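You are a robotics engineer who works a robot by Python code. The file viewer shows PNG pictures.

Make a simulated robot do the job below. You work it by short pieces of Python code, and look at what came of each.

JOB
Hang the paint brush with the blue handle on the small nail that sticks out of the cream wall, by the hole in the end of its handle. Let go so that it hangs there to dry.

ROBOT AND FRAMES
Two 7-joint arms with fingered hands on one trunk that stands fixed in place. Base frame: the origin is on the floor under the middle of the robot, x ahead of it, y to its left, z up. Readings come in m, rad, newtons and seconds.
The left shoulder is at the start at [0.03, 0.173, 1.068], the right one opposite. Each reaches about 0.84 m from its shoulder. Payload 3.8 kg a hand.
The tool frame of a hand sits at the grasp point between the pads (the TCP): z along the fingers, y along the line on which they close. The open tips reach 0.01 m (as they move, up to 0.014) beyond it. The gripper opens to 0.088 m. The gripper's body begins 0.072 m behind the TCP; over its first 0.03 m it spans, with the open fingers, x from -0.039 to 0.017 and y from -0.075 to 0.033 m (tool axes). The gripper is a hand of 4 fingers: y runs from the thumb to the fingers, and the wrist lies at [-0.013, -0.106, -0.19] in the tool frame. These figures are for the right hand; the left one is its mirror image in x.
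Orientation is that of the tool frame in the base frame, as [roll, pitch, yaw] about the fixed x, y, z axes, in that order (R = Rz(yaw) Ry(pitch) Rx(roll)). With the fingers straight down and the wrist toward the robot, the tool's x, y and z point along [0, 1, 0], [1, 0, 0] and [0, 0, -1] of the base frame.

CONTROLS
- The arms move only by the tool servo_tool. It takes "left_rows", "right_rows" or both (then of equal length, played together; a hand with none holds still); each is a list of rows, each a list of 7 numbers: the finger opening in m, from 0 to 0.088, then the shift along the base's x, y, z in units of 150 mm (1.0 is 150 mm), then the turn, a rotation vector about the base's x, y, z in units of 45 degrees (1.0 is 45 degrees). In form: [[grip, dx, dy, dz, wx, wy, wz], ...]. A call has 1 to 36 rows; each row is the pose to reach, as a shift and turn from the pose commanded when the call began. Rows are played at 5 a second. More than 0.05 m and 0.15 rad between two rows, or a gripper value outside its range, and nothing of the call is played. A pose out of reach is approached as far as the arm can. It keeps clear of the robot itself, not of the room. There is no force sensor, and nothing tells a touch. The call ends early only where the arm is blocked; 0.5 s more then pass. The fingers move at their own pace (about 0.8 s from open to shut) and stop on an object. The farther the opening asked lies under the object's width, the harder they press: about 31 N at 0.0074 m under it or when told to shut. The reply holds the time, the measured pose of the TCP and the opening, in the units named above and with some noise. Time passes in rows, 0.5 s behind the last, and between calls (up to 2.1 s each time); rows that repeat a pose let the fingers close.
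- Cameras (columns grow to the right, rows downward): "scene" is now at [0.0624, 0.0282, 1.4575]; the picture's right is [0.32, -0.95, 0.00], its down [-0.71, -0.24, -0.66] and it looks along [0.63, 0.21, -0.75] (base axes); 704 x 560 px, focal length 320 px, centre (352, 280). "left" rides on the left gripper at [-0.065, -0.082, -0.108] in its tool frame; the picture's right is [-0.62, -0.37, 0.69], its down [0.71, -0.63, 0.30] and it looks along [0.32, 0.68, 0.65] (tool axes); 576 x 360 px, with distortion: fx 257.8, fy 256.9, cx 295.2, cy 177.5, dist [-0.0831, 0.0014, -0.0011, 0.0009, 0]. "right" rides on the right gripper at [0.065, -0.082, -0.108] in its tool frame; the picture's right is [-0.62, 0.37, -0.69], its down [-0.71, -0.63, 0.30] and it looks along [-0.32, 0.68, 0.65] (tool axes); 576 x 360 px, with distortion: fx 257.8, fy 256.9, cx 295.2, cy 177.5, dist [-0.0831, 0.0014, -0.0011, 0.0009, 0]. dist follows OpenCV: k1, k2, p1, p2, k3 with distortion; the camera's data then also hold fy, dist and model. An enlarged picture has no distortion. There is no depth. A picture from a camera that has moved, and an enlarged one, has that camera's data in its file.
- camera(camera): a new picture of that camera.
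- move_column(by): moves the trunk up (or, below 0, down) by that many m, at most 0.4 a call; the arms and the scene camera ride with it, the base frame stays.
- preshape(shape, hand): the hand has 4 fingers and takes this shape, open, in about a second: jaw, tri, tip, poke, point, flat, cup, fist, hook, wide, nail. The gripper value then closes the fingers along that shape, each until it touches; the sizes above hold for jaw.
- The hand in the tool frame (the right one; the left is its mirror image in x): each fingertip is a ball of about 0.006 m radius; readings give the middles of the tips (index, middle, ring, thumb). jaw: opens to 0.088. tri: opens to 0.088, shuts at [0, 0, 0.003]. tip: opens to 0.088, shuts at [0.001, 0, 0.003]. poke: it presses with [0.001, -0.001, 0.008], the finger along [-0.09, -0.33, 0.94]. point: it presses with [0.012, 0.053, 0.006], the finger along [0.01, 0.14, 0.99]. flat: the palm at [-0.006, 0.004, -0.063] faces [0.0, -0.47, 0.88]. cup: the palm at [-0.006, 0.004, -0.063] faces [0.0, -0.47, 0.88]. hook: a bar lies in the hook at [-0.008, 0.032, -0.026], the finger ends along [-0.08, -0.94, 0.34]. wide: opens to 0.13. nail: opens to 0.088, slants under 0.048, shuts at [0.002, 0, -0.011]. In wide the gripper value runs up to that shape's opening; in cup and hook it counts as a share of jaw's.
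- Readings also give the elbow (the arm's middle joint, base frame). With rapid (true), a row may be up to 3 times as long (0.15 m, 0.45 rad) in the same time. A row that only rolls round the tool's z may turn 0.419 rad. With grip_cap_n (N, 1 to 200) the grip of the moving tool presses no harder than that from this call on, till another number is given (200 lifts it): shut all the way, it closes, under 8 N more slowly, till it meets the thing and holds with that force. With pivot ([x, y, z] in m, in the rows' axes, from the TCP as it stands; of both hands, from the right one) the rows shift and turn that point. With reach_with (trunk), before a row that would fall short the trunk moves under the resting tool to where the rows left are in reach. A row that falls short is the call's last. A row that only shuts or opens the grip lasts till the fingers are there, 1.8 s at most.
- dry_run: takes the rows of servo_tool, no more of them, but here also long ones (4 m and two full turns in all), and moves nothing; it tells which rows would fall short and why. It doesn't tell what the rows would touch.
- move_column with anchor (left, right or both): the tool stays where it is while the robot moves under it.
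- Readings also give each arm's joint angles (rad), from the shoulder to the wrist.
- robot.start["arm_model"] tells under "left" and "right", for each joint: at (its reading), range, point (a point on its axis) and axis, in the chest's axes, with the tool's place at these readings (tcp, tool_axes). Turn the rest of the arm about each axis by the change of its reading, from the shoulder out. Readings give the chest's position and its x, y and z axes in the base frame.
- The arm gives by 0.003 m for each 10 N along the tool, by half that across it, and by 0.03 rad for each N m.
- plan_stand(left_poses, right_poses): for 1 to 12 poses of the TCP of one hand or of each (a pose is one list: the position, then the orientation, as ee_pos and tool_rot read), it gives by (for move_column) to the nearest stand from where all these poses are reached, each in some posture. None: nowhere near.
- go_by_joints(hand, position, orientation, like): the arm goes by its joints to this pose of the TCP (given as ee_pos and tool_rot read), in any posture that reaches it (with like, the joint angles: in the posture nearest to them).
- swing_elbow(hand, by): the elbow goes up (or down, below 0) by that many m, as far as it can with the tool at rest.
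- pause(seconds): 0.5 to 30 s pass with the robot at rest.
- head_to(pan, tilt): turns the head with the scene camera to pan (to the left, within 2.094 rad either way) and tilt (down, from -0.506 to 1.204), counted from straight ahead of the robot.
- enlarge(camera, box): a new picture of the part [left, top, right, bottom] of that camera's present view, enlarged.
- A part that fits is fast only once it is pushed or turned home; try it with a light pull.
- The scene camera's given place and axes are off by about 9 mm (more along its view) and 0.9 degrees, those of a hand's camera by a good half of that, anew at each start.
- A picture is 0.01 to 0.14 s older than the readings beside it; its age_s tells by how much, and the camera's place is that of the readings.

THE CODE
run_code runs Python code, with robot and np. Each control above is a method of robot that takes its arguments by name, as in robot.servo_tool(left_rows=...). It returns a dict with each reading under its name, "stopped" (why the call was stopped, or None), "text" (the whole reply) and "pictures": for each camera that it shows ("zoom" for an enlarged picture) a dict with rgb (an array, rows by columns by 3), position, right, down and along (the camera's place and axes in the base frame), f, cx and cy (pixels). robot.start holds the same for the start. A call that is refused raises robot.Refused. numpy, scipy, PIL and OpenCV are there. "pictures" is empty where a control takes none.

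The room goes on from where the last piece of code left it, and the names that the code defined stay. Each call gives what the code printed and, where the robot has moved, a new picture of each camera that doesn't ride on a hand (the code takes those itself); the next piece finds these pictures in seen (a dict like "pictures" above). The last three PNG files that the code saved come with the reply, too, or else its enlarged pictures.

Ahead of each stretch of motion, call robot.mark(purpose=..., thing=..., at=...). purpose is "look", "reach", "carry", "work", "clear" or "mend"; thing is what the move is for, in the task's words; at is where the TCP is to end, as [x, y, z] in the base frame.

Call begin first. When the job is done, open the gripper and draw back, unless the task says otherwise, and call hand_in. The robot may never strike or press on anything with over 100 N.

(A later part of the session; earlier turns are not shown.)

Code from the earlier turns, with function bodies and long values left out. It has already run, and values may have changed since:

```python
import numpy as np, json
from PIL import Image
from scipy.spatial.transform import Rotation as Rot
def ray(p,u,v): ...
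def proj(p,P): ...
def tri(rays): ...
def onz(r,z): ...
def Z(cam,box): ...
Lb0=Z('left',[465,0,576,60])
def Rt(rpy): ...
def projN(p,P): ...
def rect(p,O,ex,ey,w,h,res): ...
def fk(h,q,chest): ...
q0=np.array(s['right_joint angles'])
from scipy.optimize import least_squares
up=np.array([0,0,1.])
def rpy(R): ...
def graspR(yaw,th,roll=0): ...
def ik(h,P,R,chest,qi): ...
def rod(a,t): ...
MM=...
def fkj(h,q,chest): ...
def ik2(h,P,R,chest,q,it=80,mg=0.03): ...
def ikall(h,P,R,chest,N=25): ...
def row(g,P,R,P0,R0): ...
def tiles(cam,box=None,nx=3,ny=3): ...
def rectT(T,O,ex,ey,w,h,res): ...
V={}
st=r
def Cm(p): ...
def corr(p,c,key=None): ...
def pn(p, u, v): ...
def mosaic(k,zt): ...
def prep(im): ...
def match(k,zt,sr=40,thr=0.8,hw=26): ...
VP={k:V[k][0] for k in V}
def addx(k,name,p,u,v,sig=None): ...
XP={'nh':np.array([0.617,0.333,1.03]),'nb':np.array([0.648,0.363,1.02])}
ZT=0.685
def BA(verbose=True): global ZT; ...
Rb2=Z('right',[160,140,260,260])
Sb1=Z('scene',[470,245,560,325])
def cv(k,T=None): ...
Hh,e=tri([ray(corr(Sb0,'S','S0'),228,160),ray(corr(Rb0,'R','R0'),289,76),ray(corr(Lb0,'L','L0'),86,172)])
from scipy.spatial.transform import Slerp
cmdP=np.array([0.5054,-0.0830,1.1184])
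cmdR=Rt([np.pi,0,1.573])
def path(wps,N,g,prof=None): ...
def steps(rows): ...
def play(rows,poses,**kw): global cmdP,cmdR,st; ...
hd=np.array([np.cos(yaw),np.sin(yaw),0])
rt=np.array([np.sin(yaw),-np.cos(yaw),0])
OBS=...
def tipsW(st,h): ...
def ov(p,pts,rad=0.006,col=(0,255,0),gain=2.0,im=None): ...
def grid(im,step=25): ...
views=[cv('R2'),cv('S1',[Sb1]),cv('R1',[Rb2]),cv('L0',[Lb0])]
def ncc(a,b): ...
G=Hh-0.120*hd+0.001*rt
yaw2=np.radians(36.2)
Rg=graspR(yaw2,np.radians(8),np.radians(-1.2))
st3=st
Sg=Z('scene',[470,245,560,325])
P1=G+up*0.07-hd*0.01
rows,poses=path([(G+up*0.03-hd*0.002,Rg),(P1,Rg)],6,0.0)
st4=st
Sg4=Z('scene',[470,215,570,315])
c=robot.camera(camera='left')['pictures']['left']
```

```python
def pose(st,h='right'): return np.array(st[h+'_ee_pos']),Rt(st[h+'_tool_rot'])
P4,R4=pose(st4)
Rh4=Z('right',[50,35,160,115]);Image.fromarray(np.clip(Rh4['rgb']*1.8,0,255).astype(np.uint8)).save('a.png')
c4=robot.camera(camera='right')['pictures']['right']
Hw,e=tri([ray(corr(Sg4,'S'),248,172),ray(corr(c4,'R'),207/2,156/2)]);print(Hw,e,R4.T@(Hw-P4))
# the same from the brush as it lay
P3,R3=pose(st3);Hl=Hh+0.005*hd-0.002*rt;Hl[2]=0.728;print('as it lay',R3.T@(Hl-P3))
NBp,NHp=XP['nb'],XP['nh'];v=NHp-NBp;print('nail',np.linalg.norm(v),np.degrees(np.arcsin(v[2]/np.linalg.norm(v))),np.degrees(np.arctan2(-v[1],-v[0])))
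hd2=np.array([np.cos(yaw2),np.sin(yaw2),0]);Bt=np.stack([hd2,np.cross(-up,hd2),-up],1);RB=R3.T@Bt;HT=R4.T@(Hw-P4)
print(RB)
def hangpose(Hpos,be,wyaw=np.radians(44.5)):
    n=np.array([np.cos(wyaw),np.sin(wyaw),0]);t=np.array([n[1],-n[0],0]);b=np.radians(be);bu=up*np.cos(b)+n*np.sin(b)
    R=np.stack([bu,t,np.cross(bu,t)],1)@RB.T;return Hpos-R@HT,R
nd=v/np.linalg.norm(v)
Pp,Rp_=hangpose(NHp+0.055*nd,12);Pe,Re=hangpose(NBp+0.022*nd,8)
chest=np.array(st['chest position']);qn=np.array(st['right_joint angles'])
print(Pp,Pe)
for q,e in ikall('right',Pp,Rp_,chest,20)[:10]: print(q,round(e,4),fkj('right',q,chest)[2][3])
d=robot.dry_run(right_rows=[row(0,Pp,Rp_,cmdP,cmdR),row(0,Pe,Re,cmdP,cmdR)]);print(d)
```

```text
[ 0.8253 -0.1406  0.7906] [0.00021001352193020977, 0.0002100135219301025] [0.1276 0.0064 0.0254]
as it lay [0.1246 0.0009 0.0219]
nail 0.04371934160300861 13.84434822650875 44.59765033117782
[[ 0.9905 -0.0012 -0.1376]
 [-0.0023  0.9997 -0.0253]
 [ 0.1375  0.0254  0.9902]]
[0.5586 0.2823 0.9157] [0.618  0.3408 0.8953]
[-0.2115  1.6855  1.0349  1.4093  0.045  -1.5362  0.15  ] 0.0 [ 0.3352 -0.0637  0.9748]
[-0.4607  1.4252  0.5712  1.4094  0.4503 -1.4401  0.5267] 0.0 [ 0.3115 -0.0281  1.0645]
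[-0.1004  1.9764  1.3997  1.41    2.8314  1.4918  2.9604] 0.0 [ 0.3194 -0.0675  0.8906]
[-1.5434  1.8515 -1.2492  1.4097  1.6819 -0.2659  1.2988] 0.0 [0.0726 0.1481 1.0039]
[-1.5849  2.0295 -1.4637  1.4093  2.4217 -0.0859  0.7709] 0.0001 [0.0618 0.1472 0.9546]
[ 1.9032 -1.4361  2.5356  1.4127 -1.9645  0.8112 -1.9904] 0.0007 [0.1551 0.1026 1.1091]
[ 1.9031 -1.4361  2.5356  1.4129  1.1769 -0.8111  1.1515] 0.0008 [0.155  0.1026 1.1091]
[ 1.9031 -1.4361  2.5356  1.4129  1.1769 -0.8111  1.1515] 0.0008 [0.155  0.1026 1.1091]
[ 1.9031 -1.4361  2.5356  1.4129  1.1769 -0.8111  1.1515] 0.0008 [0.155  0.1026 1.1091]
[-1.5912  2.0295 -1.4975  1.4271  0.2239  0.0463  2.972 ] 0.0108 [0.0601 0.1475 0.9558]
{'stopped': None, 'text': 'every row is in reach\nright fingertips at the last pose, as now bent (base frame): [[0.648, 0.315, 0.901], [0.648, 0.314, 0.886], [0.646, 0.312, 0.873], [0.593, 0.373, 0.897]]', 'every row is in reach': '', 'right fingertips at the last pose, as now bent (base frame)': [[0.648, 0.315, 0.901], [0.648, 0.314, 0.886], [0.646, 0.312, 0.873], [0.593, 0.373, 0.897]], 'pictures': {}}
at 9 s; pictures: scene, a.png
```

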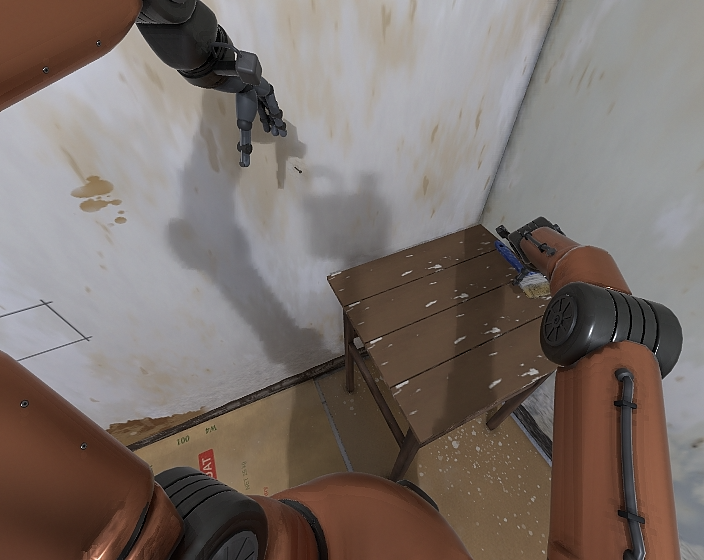

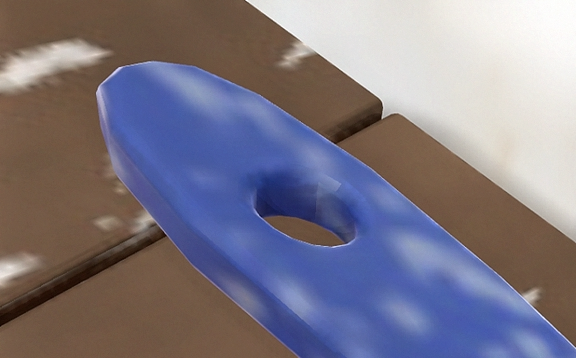

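```python
wy=np.radians(44.5);n2=np.array([np.cos(wy),np.sin(wy),0]);t2=np.array([n2[1],-n2[0],0]);WALL=NBp@n2;print(WALL)
qt,e=ik2('right',Pp,Rp_,chest,[-0.55,1.40,0.4,1.41,0.55,-1.40,0.6]);print(qt,e)
tipT=HT+RB[:,0]*0.026;botT=HT-RB[:,0]*0.185
p0,r0,_,_=fkj('right',qn,chest);print('fk err',p0-cmdP,Rot.from_matrix(r0@cmdR.T).as_rotvec())
for a in np.linspace(0,1,11):
    q=qn+(qt-qn)*a;p,r,pts,J=fkj('right',q,chest)
    print(round(a,1),p,'wallgap tip %.3f tcp %.3f'%(WALL-(p+r@tipT)@n2,WALL-p@n2),'tip',p+r@tipT,'bot z %.3f'%(p+r@botT)[2],'q6 %.2f'%q[5])
```

```text
0.7264743120332252
[-0.5502  1.3769  0.4299  1.4094  0.555  -1.3879  0.6227] 1.8075757684515268e-06
fk err [ 0.0023  0.0005 -0.0007] [ 0.0005  0.0007 -0.0043]
0.0 [ 0.7168 -0.2108  0.7973] wallgap tip 0.210 tcp 0.363 tip [ 0.8468 -0.1244  0.79  ] bot z 0.790 q6 0.77
0.1 [ 0.7245 -0.1043  0.7816] wallgap tip 0.128 tcp 0.283 tip [0.8345 0.0047 0.8028] bot z 0.763 q6 0.56
0.2 [ 0.7215 -0.003   0.7844] wallgap tip 0.069 tcp 0.214 tip [0.8101 0.114  0.838 ] bot z 0.755 q6 0.34
0.3 [0.7105 0.0865 0.8018] wallgap tip 0.031 tcp 0.159 tip [0.7795 0.1983 0.8864] bot z 0.762 q6 0.12
0.4 [0.6948 0.16   0.8284] wallgap tip 0.013 tcp 0.119 tip [0.7475 0.257  0.9389] bot z 0.781 q6 -0.09
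0.5 [0.6769 0.2157 0.8581] wallgap tip 0.010 tcp 0.093 tip [0.7172 0.293  0.9877] bot z 0.806 q6 -0.31
0.6 [0.658  0.2542 0.8853] wallgap tip 0.016 tcp 0.079 tip [0.6898 0.3113 1.0272] bot z 0.831 q6 -0.52
0.7 [0.6381 0.2774 0.9059] wallgap tip 0.030 tcp 0.077 tip [0.6651 0.3172 1.0545] bot z 0.851 q6 -0.74
0.8 [0.6161 0.2881 0.9175] wallgap tip 0.047 tcp 0.085 tip [0.6416 0.3159 1.0691] bot z 0.862 q6 -0.96
0.9 [0.5902 0.289  0.9202] wallgap tip 0.068 tcp 0.103 tip [0.6177 0.3111 1.0724] bot z 0.865 q6 -1.17
1.0 [0.5586 0.2823 0.9157] wallgap tip 0.090 tcp 0.130 tip [0.5918 0.3053 1.0667] bot z 0.860 q6 -1.39
at 9 s; pictures: none, as the robot has not moved
```

```python
def track(poses,q,k0=0.0,qref=None,sub=4):
    Q=[q];Pa,Ra=fkj('right',q,chest)[:2];rg=MM['right']['rg']
    for P,R in poses:
        sl=Slerp([0,1],Rot.from_matrix([Ra,R]))
        for j in range(1,sub+1):
            a=j/sub
            if qref is not None:
                J=fkj('right',q,chest)[3];Nn=np.eye(7)-np.linalg.pinv(J)@J;q=q+k0*Nn@(qref-q)
            q,e=ik2('right',Pa+(P-Pa)*a,sl(a).as_matrix(),chest,q,it=10)
        Q.append(q);Pa,Ra=P,R
    return np.array(Q),e
def jpath(bump,N):
    t=np.arange(1,N+1)/N;sm=0.25*t+0.75*(0.5-0.5*np.cos(np.pi*t));out=[]
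    e0=cmdP-p0;w0=Rot.from_matrix(cmdR@r0.T).as_rotvec()
    for a in sm:
        q=qn+(qt-qn)*a+4*a*(1-a)*np.array(bump);p,r,_,_=fkj('right',q,chest)
        out.append((p+e0*(1-a),Rot.from_rotvec(w0*(1-a)).as_matrix()@r))
    return out
def rep(poses,name):
    rows=[row(0.,P,R,cmdP,cmdR) for P,R in poses]
    print(name,'steps',np.round(steps(rows),3),'min tip gap %.3f'%min(WALL-(P+R@tipT)@n2 for P,R in poses),'min bot z %.3f'%min((P+R@botT)[2] for P,R in poses))
    for k0,qr in((0,None),(0.03,q0),(0.03,np.zeros(7))):
        Q,e=track(poses,qn,k0,qr);print('   end',np.round(Q[-1],2),round(e,4),'max dq',np.round(abs(np.diff(Q,axis=0)).max(0),2))
    return rows
rows,poses=path([(Pp,Rp_)],20,0.);rep(poses,'straight')
def fb(b):
    ps=jpath(b,6);p,r=ps[2]
    return np.r_[(p-np.array([0.61,0.09,0.87]))*10,np.array(b)*np.array([.3,.3,.3,.3,.5,.5,.5])]
b=least_squares(fb,np.zeros(7)).x;print(b)
poses=jpath(b,20);rows=rep(poses,'bowed')
for P,R in poses[::2]: print(P,'tip',P+R@tipT,round(WALL-(P+R@tipT)@n2,3))
print(robot.dry_run(right_rows=rows)['text'])
```

```text
straight steps [0.038 0.097] min tip gap 0.090 min bot z 0.791
   end [-1.59  2.03 -1.5   1.43  0.22  0.05  2.97] 0.0108 max dq [0.19 0.15 0.21 0.1  0.17 0.17 0.24]
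   end [-1.52  1.78 -1.16  1.41  1.58 -0.35  1.32] 0.0001 max dq [0.17 0.12 0.19 0.1  0.74 0.17 0.86]
   end [-0.98  1.33 -0.21  1.41  0.95 -1.07  0.97] 0.0 max dq [0.12 0.04 0.13 0.1  0.19 0.14 0.12]
[ 0.0959 -0.3896 -0.058   0.5229 -0.0163  0.0628 -0.009 ]
bowed steps [0.049 0.135] min tip gap 0.087 min bot z 0.774
   end [-1.11  1.37 -0.4   1.41  1.06 -0.95  1.06] 0.0001 max dq [0.14 0.06 0.11 0.1  0.2  0.19 0.08]
   end [-0.79  1.32  0.07  1.41  0.79 -1.23  0.83] 0.0 max dq [0.1  0.05 0.05 0.1  0.16 0.17 0.08]
   end [-0.59  1.36  0.36  1.41  0.6  -1.36  0.66] 0.0 max dq [0.05 0.06 0.09 0.1  0.09 0.16 0.08]
[ 0.7099 -0.2039  0.7958] tip [ 0.8375 -0.114   0.7905] 0.209
[ 0.6932 -0.1732  0.7914] tip [ 0.8133 -0.0734  0.7959] 0.198
[ 0.6687 -0.1164  0.7946] tip [ 0.7767 -0.0065  0.8204] 0.177
[ 0.6423 -0.0374  0.8136] tip [0.7341 0.075  0.8715] 0.15
[0.6204 0.0497 0.8485] tip [0.6932 0.1521 0.9413] 0.125
[0.606  0.1301 0.8894] tip [0.6596 0.2128 1.0107] 0.107
[0.5964 0.1954 0.9231] tip [0.6345 0.2556 1.0621] 0.095
[0.5867 0.2415 0.9384] tip [0.6165 0.2831 1.086 ] 0.088
[0.5746 0.2682 0.9342] tip [0.6036 0.2981 1.0848] 0.087
[0.5627 0.28   0.9211] tip [0.5945 0.3042 1.0721] 0.089
every row is in reach
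right fingertips at the last pose, as now bent (base frame): [[0.589, 0.257, 0.921], [0.588, 0.255, 0.906], [0.585, 0.252, 0.893], [0.533, 0.314, 0.917]]
at 9 s; pictures: scene
```

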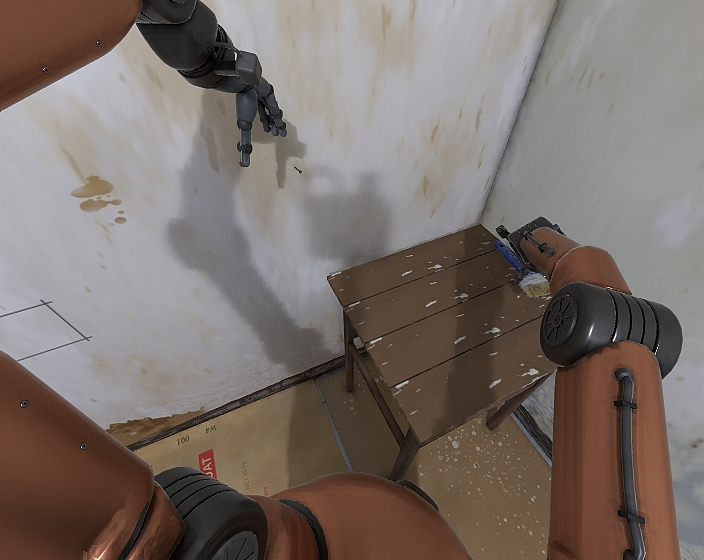

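```python
poses=jpath(b,22);rows=[row(0.,P,R,cmdP,cmdR) for P,R in poses];print(steps(rows))
robot.mark(purpose='carry',thing='paint brush with the blue handle',at=Pp.tolist())
play(rows,poses);st5=st
def show(cam,fn,gain=1.3):
    c=robot.camera(camera=cam)['pictures'][cam];Image.fromarray(np.clip(c['rgb']*gain,0,255).astype(np.uint8)).resize((1152,720)).save(fn);return c
def sv(p,fn,gain=1.3,k=1): Image.fromarray(np.clip(p['rgb']*gain,0,255).astype(np.uint8)).resize((int(p['rgb'].shape[1]*k),int(p['rgb'].shape[0]*k))).save(fn)
c5=show('right','r.png');l5=show('left','l.png');S5=Z('scene',[260,135,350,225]);sv(S5,'a.png')
```

```text
(np.float64(0.04404913387485508), np.float64(0.12315615808443181))
stopped None t 13.9
pos [0.5592, 0.2828, 0.9167] cmd [0.5586 0.2823 0.9157] rot err [-0.0003 -0.0012 -0.0028] grip 0.0691
q [-1.11, 1.37, -0.407, 1.403, 1.07, -0.951, 1.059] elbow [0.1865, 0.0792, 1.1218] chest [0.0002, -0.0007, 0.991] left [0.4558, 0.2978, 1.1722]
tips [[0.0042, 0.0385, 0.004], [-0.0085, 0.0403, 0.0028], [-0.0234, 0.039, -0.0008], [0.0, -0.041, 0.0031]]
at 14 s; pictures: scene, r.png, l.png, a.png
```

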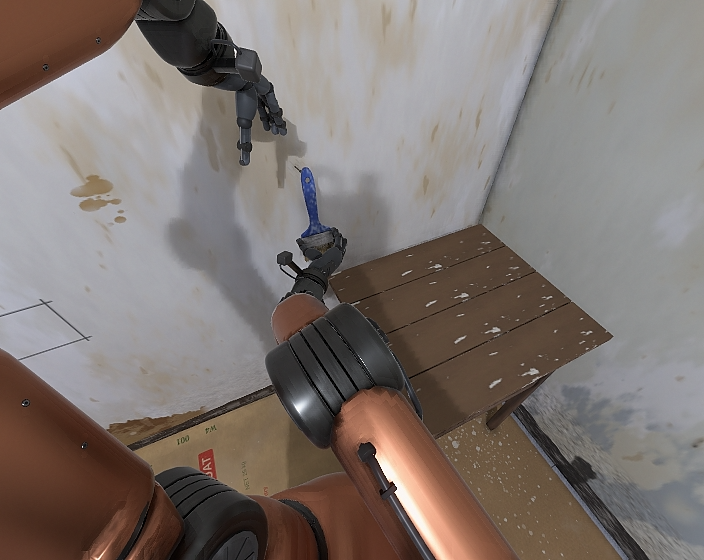

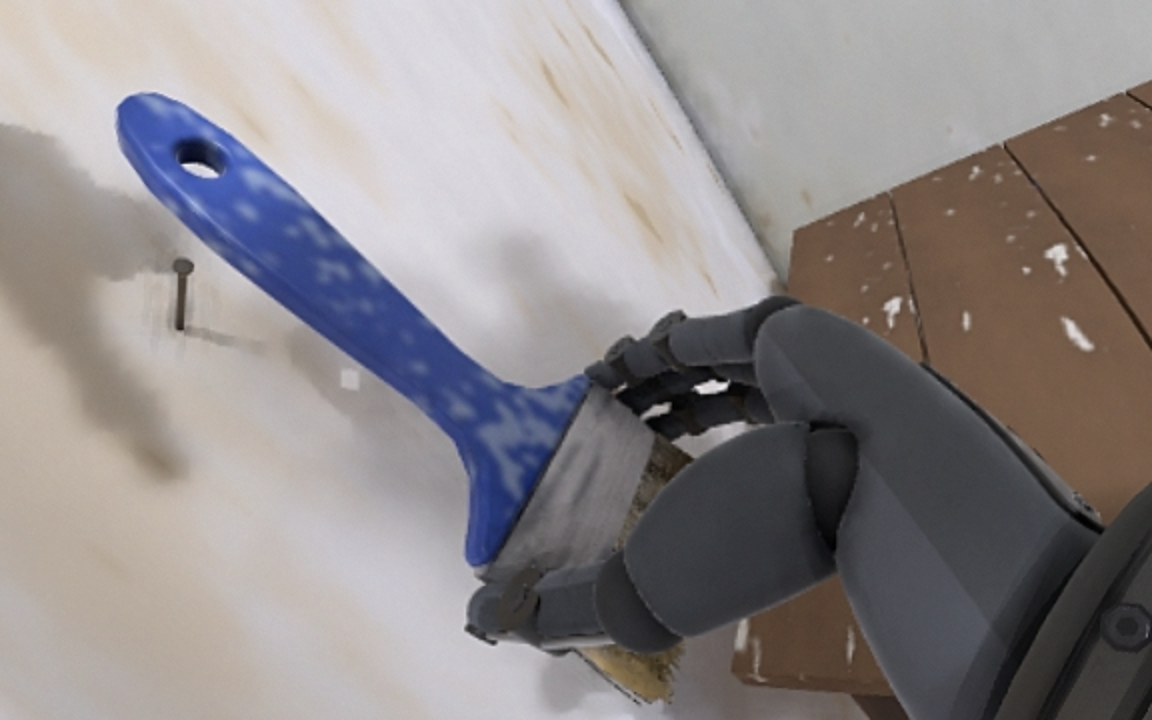

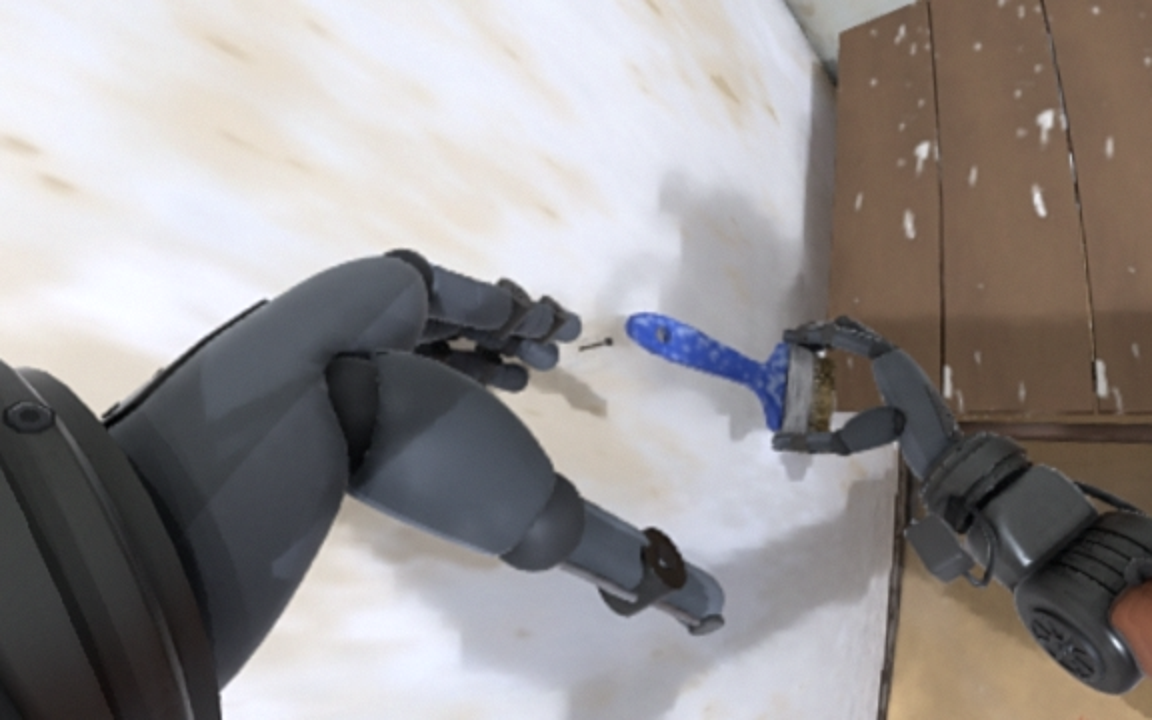

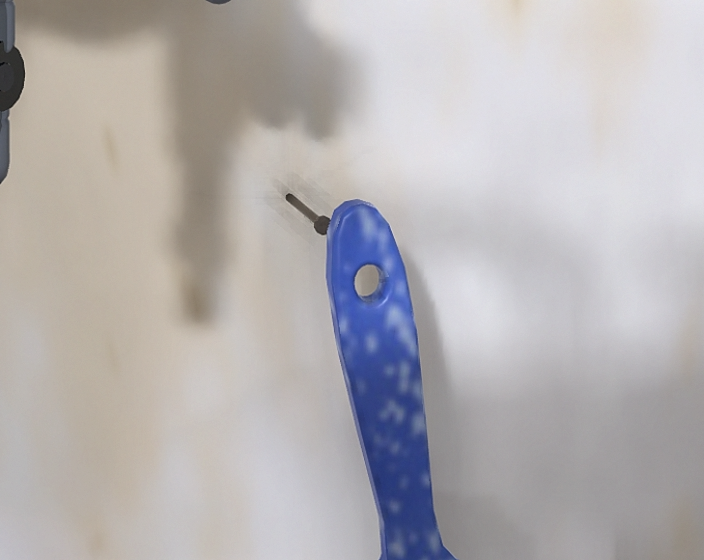

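```python
Rz=Z('right',[55,60,135,175]);Lz=Z('left',[283,150,347,190]);Sz=Z('scene',[288,158,324,194])
sv(Rz,'r.png',1.5,2);sv(Lz,'l.png',1.4,2);sv(Sz,'a.png',1.3)
print(Rz['f'],Lz['f'],Sz['f'])
V['R5']=tiles('right',[360,0,576,360],2,3);V['L5']=tiles('left',[380,0,576,240],2,2);V['S5']=tiles('scene',[320,210,620,400],3,2)
```

```text
710.9 2294.9 4981.6
at 14 s; pictures: r.png, l.png, a.png
```

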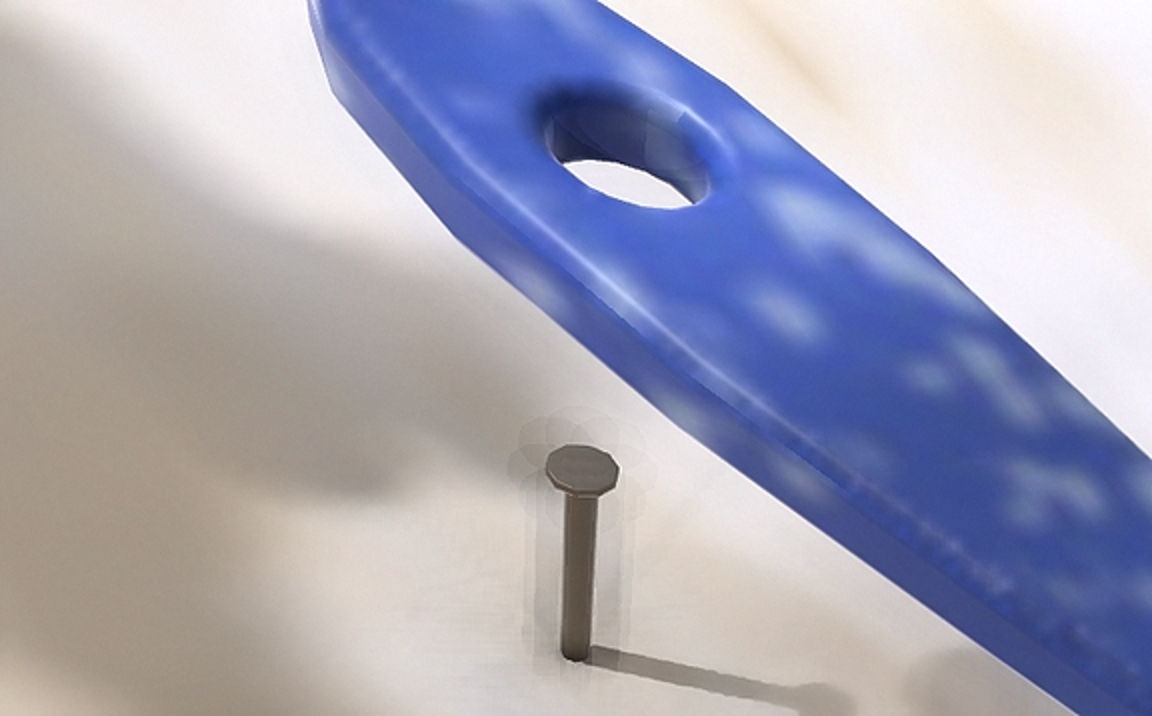

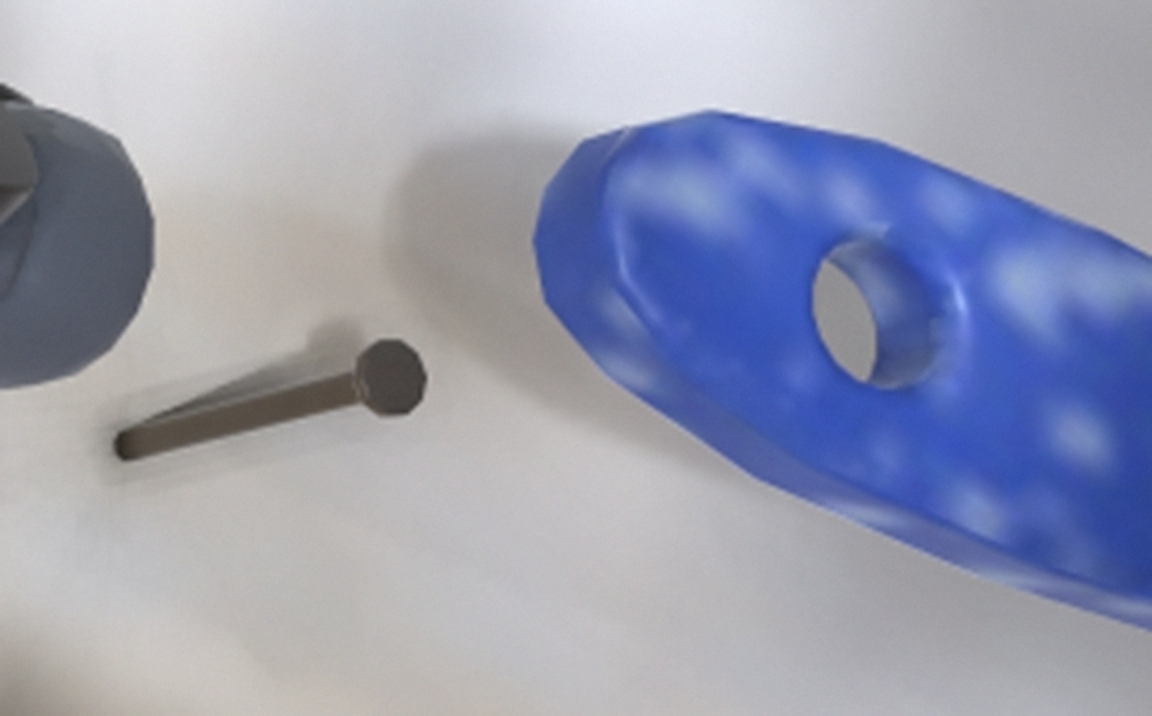

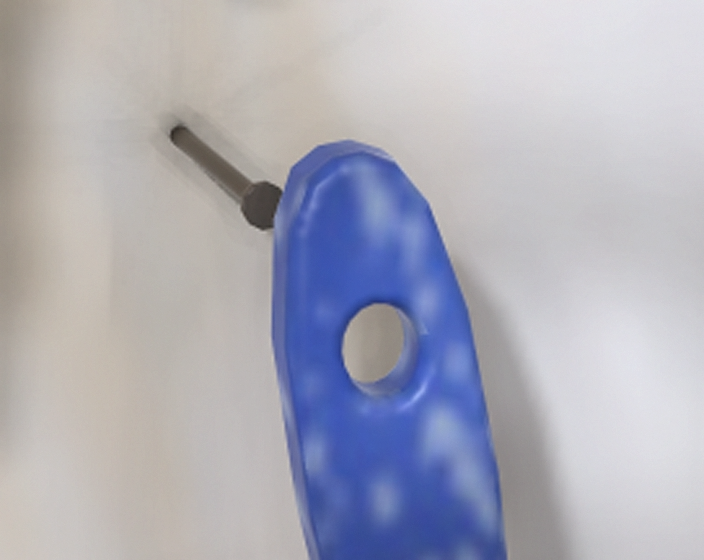

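```python
for k in('R5','L5','S5'):
    VP[k]=V[k][0];m=match(k,ZT,sr=16,hw=20);OBS+=m;print(k,len(m))
addx('R5','nh',Rz,582.5/2,468/2,0.001);addx('R5','nb',Rz,575/2,651/2,0.0015);addx('R5','h5',Rz,628/2,184.5/2,0.001)
addx('L5','nh',Lz,392/2,377/2,0.0004);addx('L5','nb',Lz,126/2,445/2,0.0007);addx('L5','h5',Lz,845/2,319/2,0.0004)
addx('S5','nh',Sz,264,206,0.0003);addx('S5','nb',Sz,178,134,0.0004);addx('S5','h5',Sz,374,343,0.0003)
XP['h5']=Pp+Rp_@HT
BA()
NBp,NHp=XP['nb'].copy(),XP['nh'].copy();v=NHp-NBp;nd=v/np.linalg.norm(v);print('nail',np.linalg.norm(v),np.degrees(np.arcsin(nd[2])),np.degrees(np.arctan2(-v[1],-v[0])))
nu=np.cross(t2,-nd);nu/=np.linalg.norm(nu);nt=np.cross(-nd,nu);NF=np.stack([nd,nt,nu],1);print(NF)
print('hole rel head (out,right,up)',NF.T@(XP['h5']-NHp))
P5,R5=pose(st5);HT=R5.T@(XP['h5']-P5);print('HT',HT)
print('hole dia',np.hypot(694-562,204-163)/2/Rz['f']*((XP['h5']-Rz['position'])@Rz['along']),'head dia',76/2/Lz['f']*((NHp-Lz['position'])@Lz['along']), 'hole dia L',np.hypot(866-826,381-257)/2/Lz['f']*((XP['h5']-Lz['position'])@Lz['along']))
```

```text
R5 0
L5 53
S5 66
rms 0.8918749074162671 ZT 0.7203137320512337 +- 0.0012391028916961398
S [ 0.0091 -0.0055  0.0022  0.0077 -0.0132 -0.0074] [0.0011 0.001  0.0013 0.001  0.0016 0.0016]
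L [-0.0008  0.0013 -0.0004 -0.0018  0.0048 -0.0044] [0.0008 0.0009 0.0015 0.0016 0.0012 0.0015]
R [ 0.0025 -0.0068  0.003   0.0022 -0.0033  0.0075] [0.0007 0.0008 0.0013 0.0016 0.0013 0.0017]
nh [0.624  0.3377 1.0319] [0.0014 0.0008 0.0008]
nb [0.6532 0.3668 1.0221] [0.0015 0.0009 0.0008]
h5 [0.5865 0.303  1.0388] [0.0013 0.0008 0.0009]
xres []
pose {'R0': [-0.4, 0.2, -0.1, -0.8, -0.2, 0.3], 'L0': [0.1, 0.0, 0.1, 0.1, -0.0, -0.1], 'S0': [0.0, -0.1, 0.2, 0.0, 0.2, -0.2], 'R1': [0.1, -0.3, 0.0, 0.8, -0.4, -0.3], 'L1': [0.0, -0.1, 0.0, 0.2, 0.0, -0.1], 'S1': [0.1, -0.1, 0.1, 0.1, 0.1, -0.0], 'R2': [0.3, -0.2, 0.1, 0.1, 0.5, 0.3], 'R5': [0.0, 0.2, 0.0, -0.1, -0.0, -0.1], 'L5': [-0.1, 0.1, -0.2, -0.3, 0.2, 0.0], 'S5': [-0.0, 0.1, -0.2, 0.0, -0.4, 0.1]}
nail 0.04239419427179284 13.291916123528388 44.87478130893872
[[-0.6897  0.7053  0.164 ]
 [-0.6867 -0.7089  0.1612]
 [ 0.2299 -0.0015  0.9732]]
hole rel head (out,right,up) [ 0.0513 -0.0018 -0.005 ]
HT [0.1241 0.0043 0.025 ]
hole dia 0.012266471605037112 head dia 0.006095802326942752 hole dia L 0.00927580407194822
at 14 s; pictures: none, as the robot has not moved
```

```python
xb=HT-np.array([0,-0.001,0.0055]);xb/=np.linalg.norm(xb);yb=RB[:,1]-xb*(RB[:,1]@xb);yb/=np.linalg.norm(yb);RB=np.stack([xb,yb,np.cross(xb,yb)],1)
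HTc=cmdR.T@(XP['h5']-cmdP);print('HT cmd-frame',HTc)
def hp(Hpos,be):
    b=np.radians(be);bu=up*np.cos(b)+n2*np.sin(b);R=np.stack([bu,t2,np.cross(bu,t2)],1)@RB.T;return Hpos-R@HTc,R
Pa,Ra=hp(NHp+0.013*nd,12)
for be in (8,5,3,1):
    Pe,Re=hp(NBp+0.015*nd-0.003*nu,be)
    print(be,Pe,np.linalg.norm(Pe+Re@[-0.013,-0.106,-0.19]-np.array([0.03,-0.174,0.991])),robot.dry_run(right_rows=[row(0,Pa,Ra,cmdP,cmdR),row(0,Pe,Re,cmdP,cmdR)])['text'][:150])
rows,poses=path([(Pa,Ra)],6,0.);print(steps(rows))
robot.mark(purpose='carry',thing='paint brush with the blue handle',at=Pa.tolist())
play(rows,poses);st6=st
Rz6=Z('right',[55,60,135,135]);Lz6=Z('left',[275,150,339,190]);Sz6=Z('scene',[282,152,318,188])
sv(Rz6,'r.png',1.5,2);sv(Lz6,'l.png',1.4,2);sv(Sz6,'a.png',1.3)
```

```text
HT cmd-frame [0.1252 0.0043 0.0256]
8 [0.6262 0.3389 0.897 ] 0.6105831342639877 every row is in reach
right fingertips at the last pose, as now bent (base frame): [[0.656, 0.313, 0.904], [0.657, 0.312, 0.89], [0.655, 0.309, 0.876]
5 [0.6309 0.3435 0.8959] 0.6204747902663621 every row is in reach
right fingertips at the last pose, as now bent (base frame): [[0.661, 0.318, 0.903], [0.662, 0.317, 0.889], [0.661, 0.315, 0.875
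3 [0.634  0.3466 0.8954] 0.6273953829914216 right hand would fall short: row 2 (row 2: the arm is stretched; short by 0.004 m and 0.0 rad; no clear posture reaches the last pose from here; with 
1 [0.6372 0.3497 0.895 ] 0.6345573727035413 right hand would fall short: row 2 (row 2: the arm is stretched; short by 0.009 m and 0.017 rad; no clear posture reaches the last pose from here; wit
(np.float64(0.009485130747861356), np.float64(0.010934590284525033))
stopped None t 15.6
pos [0.5932, 0.3059, 0.9105] cmd [0.5926 0.3055 0.9111] rot err [ 0.0007  0.0061 -0.0002] grip 0.0691
q [-1.04, 1.482, -0.41, 1.157, 1.089, -0.901, 0.942] elbow [0.2041, 0.0816, 1.0831] chest [0.0002, -0.0007, 0.991] left [0.4558, 0.2979, 1.1722]
tips [[0.0042, 0.0385, 0.004], [-0.0085, 0.0403, 0.0028], [-0.0234, 0.039, -0.0008], [0.0, -0.041, 0.0031]]
at 16 s; pictures: scene, r.png, l.png, a.png
```

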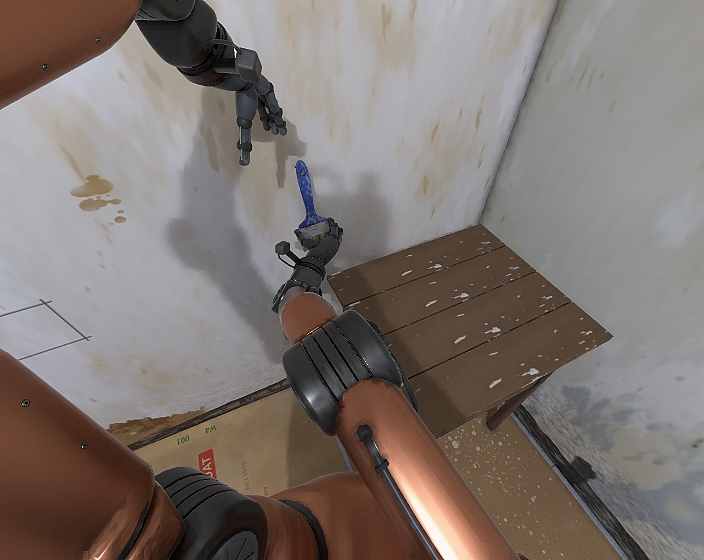

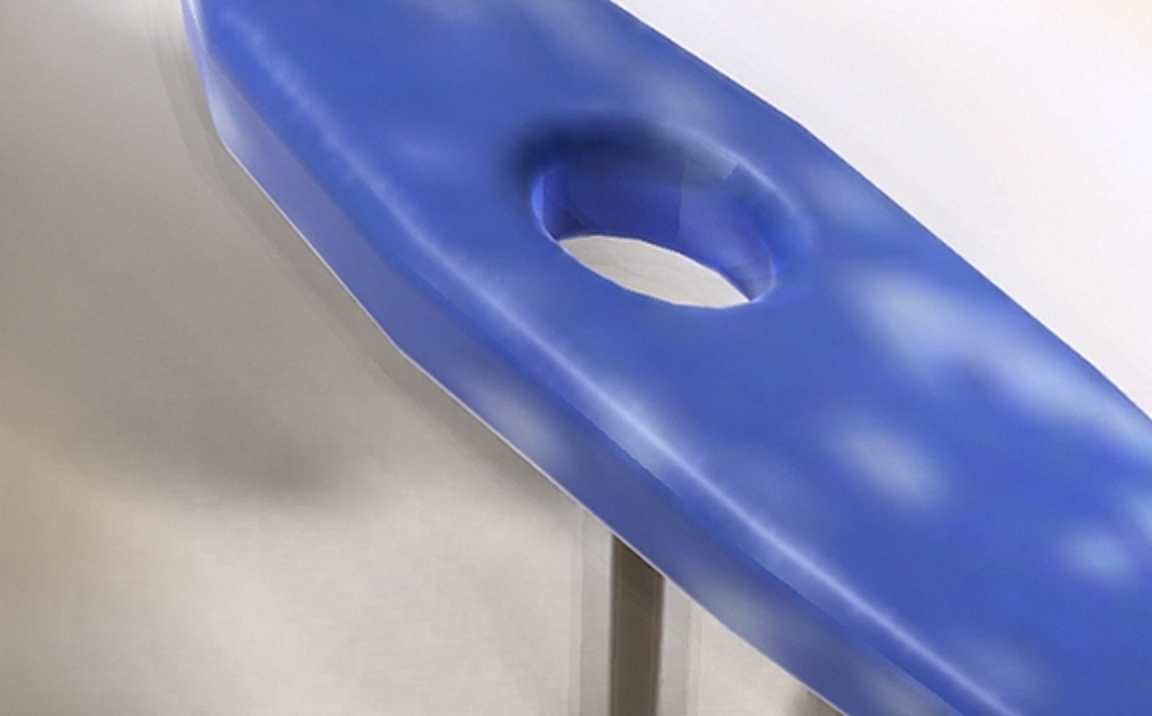

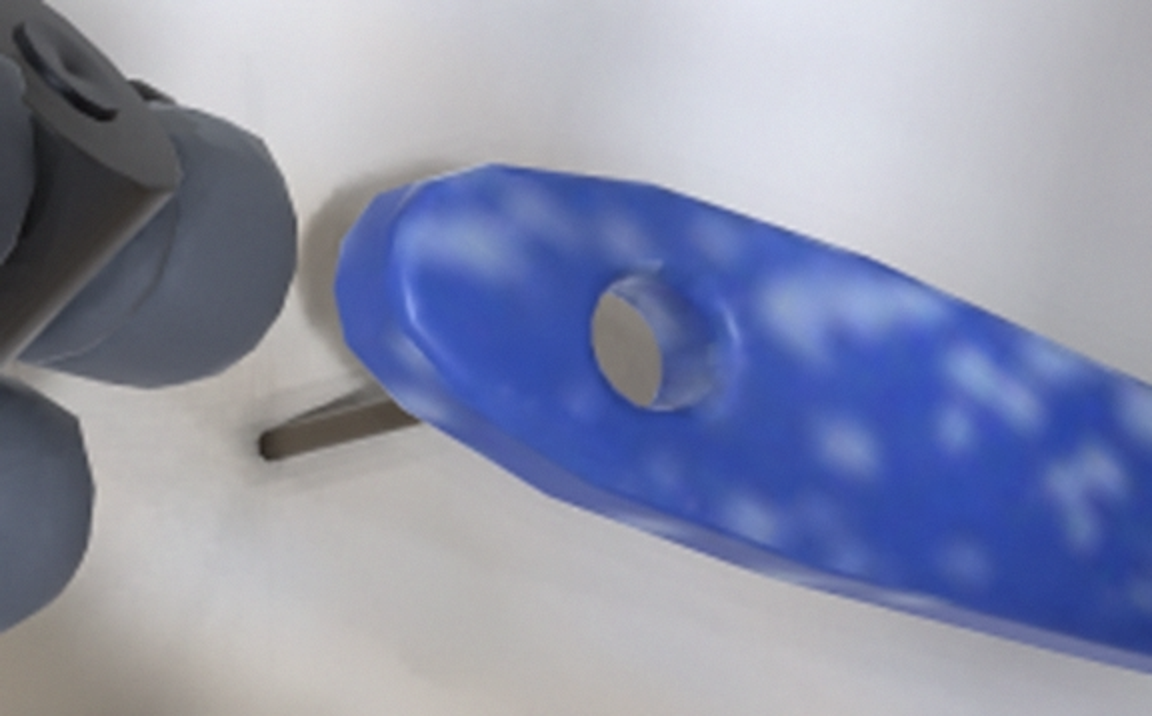

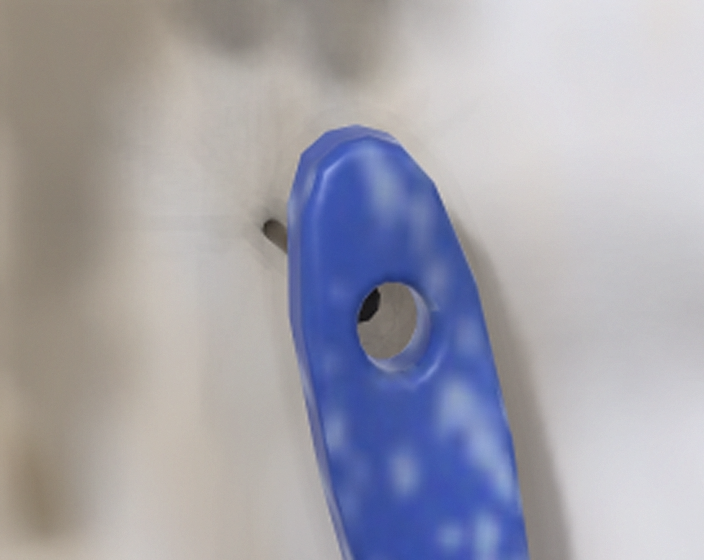

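```python
addx('R6','h6',Rz6,654/2,271/2,0.001);addx('L6','h6',Lz6,628/2,348/2,0.0004);addx('S6','h6',Sz6,388,321,0.0003)
addx('L6','nb',Lz6,270/2,445/2,0.0005);addx('S6','nb',Sz6,271,228,0.0004);addx('S6','nh',Sz6,357,300,0.0005)
XP['h6']=NHp+0.013*nd
BA()
NBp,NHp=XP['nb'].copy(),XP['nh'].copy();v=NHp-NBp;nd=v/np.linalg.norm(v)
nu=np.cross(t2,-nd);nu/=np.linalg.norm(nu);nt=np.cross(-nd,nu);NF=np.stack([nd,nt,nu],1)
print('hole rel head (out,right,up)',NF.T@(XP['h6']-NHp),np.linalg.norm(v))
P6,R6=pose(st6);print('HT',R6.T@(XP['h6']-P6),'cmd frame',cmdR.T@(XP['h6']-cmdP))
```

```text
rms 0.8872315535949615 ZT 0.7200054096593074 +- 0.00118749768211439
S [ 0.0092 -0.0053  0.0026  0.0077 -0.0131 -0.0072] [0.0011 0.0009 0.0012 0.001  0.0016 0.0015]
L [-0.0005  0.0012 -0.0001 -0.0016  0.0048 -0.0043] [0.0008 0.0009 0.0014 0.0015 0.0012 0.0014]
R [ 0.0024 -0.0067  0.0034  0.002  -0.0032  0.0076] [0.0007 0.0008 0.0012 0.0016 0.0013 0.0017]
nh [0.624  0.3374 1.0316] [0.0013 0.0008 0.0008]
nb [0.6532 0.3665 1.0218] [0.0014 0.0009 0.0008]
h5 [0.5866 0.3028 1.0384] [0.0012 0.0007 0.0008]
h6 [0.6157 0.3284 1.0345] [0.0013 0.0008 0.0008]
xres []
pose {'R0': [-0.4, 0.2, -0.1, -0.8, -0.2, 0.3], 'L0': [0.1, -0.0, 0.1, 0.1, 0.0, -0.1], 'S0': [0.1, -0.1, 0.2, -0.0, 0.2, -0.2], 'R1': [0.1, -0.3, 0.0, 0.8, -0.4, -0.3], 'L1': [0.0, -0.1, 0.1, 0.2, 0.0, -0.0], 'S1': [0.1, -0.1, 0.1, 0.0, 0.1, 0.0], 'R2': [0.4, -0.3, 0.1, 0.2, 0.5, 0.3], 'R5': [0.2, -0.0, 0.1, -0.1, 0.1, 0.0], 'L5': [-0.1, 0.1, -0.2, -0.3, 0.2, 0.0], 'S5': [-0.0, 0.1, -0.2, -0.0, -0.3, 0.1], 'R6': [-0.2, 0.2, -0.1, -0.1, -0.2, -0.1], 'L6': [-0.1, 0.0, -0.0, -0.1, -0.1, -0.0], 'S6': [-0.0, -0.0, -0.0, 0.1, -0.0, -0.0]}
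hole rel head (out,right,up) [0.0126 0.0005 0.    ] 0.04231311109740338
HT [0.1255 0.0044 0.0247] cmd frame [0.1248 0.0051 0.0259]
at 16 s; pictures: none, as the robot has not moved
```

```python
HTc=cmdR.T@(XP['h6']-cmdP)
Ln=np.linalg.norm(v)
seq=[(0.009,0,12),(0.004,0,12),(-0.001,0,12),(-0.006,0,12),(-0.011,0,12),(-0.016,0.0005,11),(-0.020,0.0012,9),(-0.023,0.002,7),(-0.0243,0.0028,6)]
poses=[hp(NHp+a*nd-dn*nu,be) for a,dn,be in seq];rows=[row(0.,P,R,cmdP,cmdR) for P,R in poses];print(steps(rows))
d=robot.dry_run(right_rows=rows);print(d['text'])
if 'every row is in reach' in d['text']:
    robot.mark(purpose='carry',thing='paint brush with the blue handle',at=poses[-1][0].tolist())
    play(rows,poses);st7=st
    Rz7=Z('right',[55,45,135,120]);Lz7=Z('left',[275,150,339,190]);Sz7=Z('scene',[282,152,318,188])
    sv(Rz7,'r.png',1.5,2);sv(Lz7,'l.png',1.4,2);sv(Sz7,'a.png',1.3)
```

```text
(np.float64(0.008478748013249795), np.float64(0.034906585039886584))
every row is in reach
right fingertips at the last pose, as now bent (base frame): [[0.656, 0.314, 0.904], [0.657, 0.313, 0.89], [0.656, 0.311, 0.876], [0.601, 0.372, 0.896]]
stopped None t 17.8
pos [0.6272, 0.3399, 0.8972] cmd [0.6265 0.3399 0.8972] rot err [ 0.0013 -0.002  -0.0014] grip 0.0691
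q [-0.908, 1.763, -0.382, 0.602, 1.171, -0.885, 0.752] elbow [0.2312, 0.0816, 0.9846] chest [0.0002, -0.0006, 0.991] left [0.4558, 0.298, 1.1722]
tips [[0.0042, 0.0385, 0.004], [-0.0085, 0.0403, 0.0028], [-0.0234, 0.039, -0.0008], [0.001, -0.0415, 0.0024]]
at 18 s; pictures: scene, r.png, l.png, a.png
```

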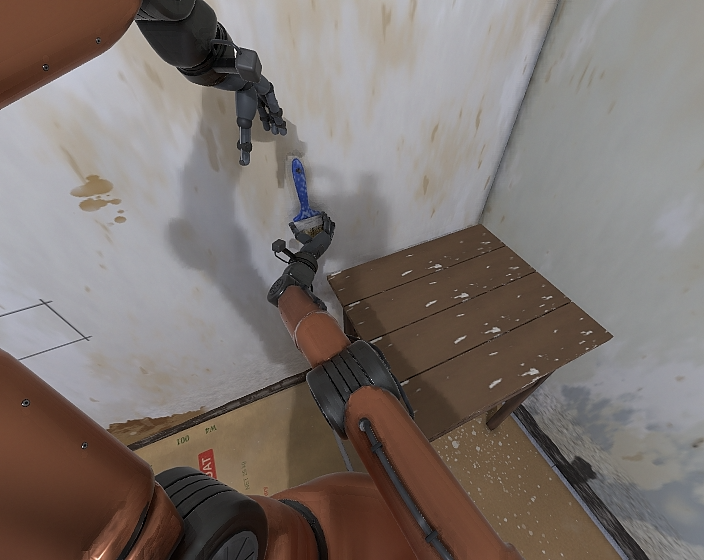

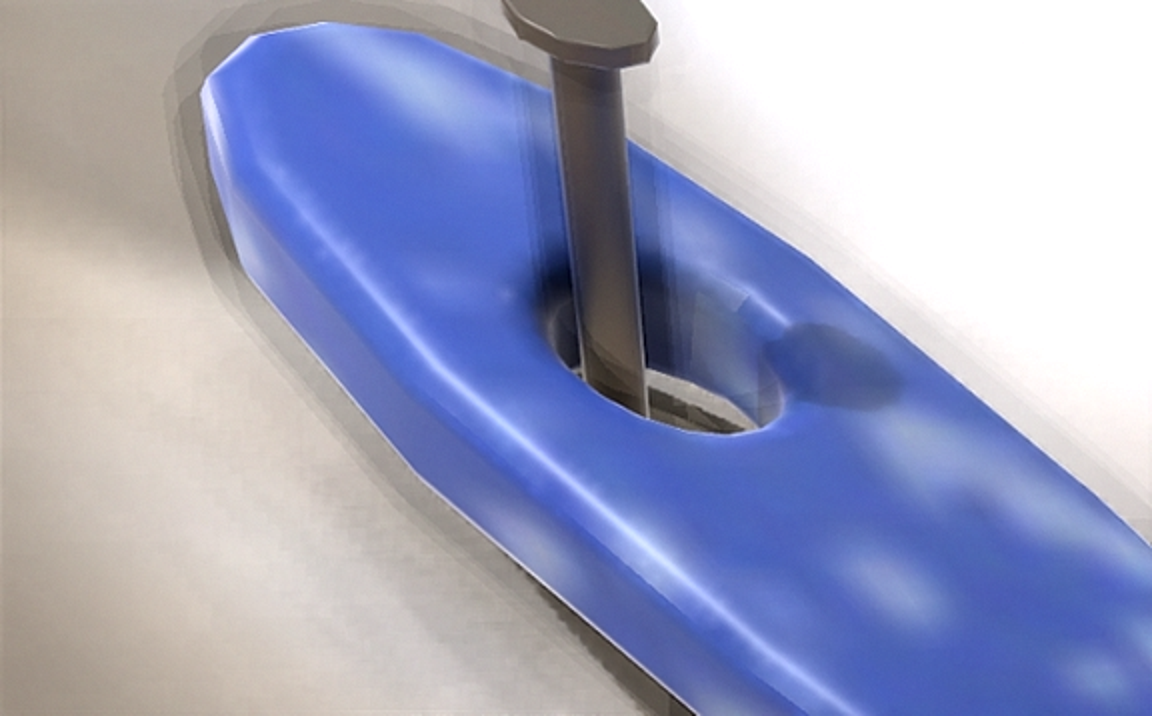

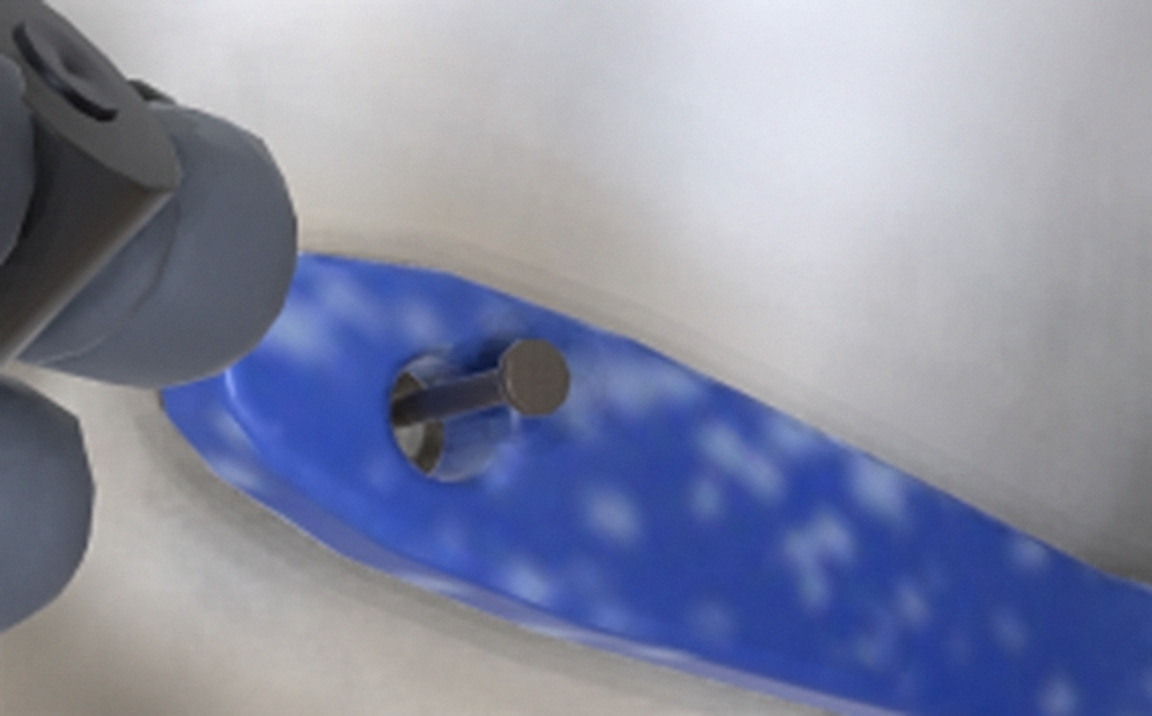

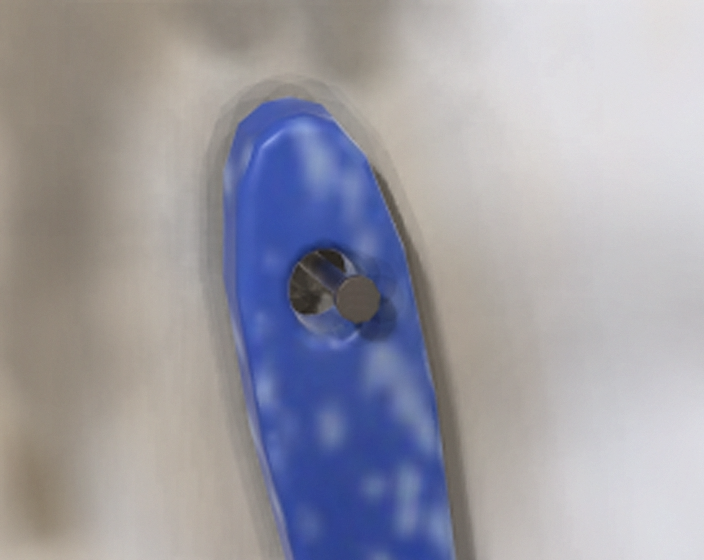

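```python
Pb=cmdP-0.13*n2+0.02*t2
rows,poses=path([(cmdP-0.04*n2,cmdR),(Pb,cmdR)],8,0.088)
rows=[[0.088,0,0,0,0,0,0]]*2+rows;print(steps(rows))
d=robot.dry_run(right_rows=rows);print(d['text'])
if 'every row is in reach' in d['text']:
    robot.mark(purpose='clear',thing='paint brush with the blue handle',at=Pb.tolist())
    play(rows,poses)
    c8=show('right','r.png');Lz8=Z('left',[275,130,435,230]);Sz8=Z('scene',[255,145,355,255]);sv(Lz8,'l.png',1.3,2);sv(Sz8,'a.png',1.3)
```

```text
(np.float64(0.023089645321802573), np.float64(0.0))
every row is in reach
right fingertips at the last pose, as now bent (base frame): [[0.578, 0.209, 0.904], [0.578, 0.208, 0.89], [0.577, 0.206, 0.876], [0.522, 0.266, 0.897]]
stopped None t 21.1
pos [0.5499, 0.2352, 0.8963] cmd [0.5478 0.2345 0.8972] rot err [-0.0019 -0.0021 -0.0015] grip 0.0873
q [-1.119, 1.417, -0.476, 1.58, 0.918, -1.126, 1.379] elbow [0.1859, 0.0848, 1.1091] chest [0.0007, 0.0016, 0.9932] left [0.4558, 0.2979, 1.1722]
tips [[0.0053, 0.0474, 0.0031], [-0.0093, 0.0509, 0.0035], [-0.0239, 0.0511, -0.0005], [-0.0011, -0.05, 0.0005]]
at 22 s; pictures: scene, r.png, l.png, a.png
```

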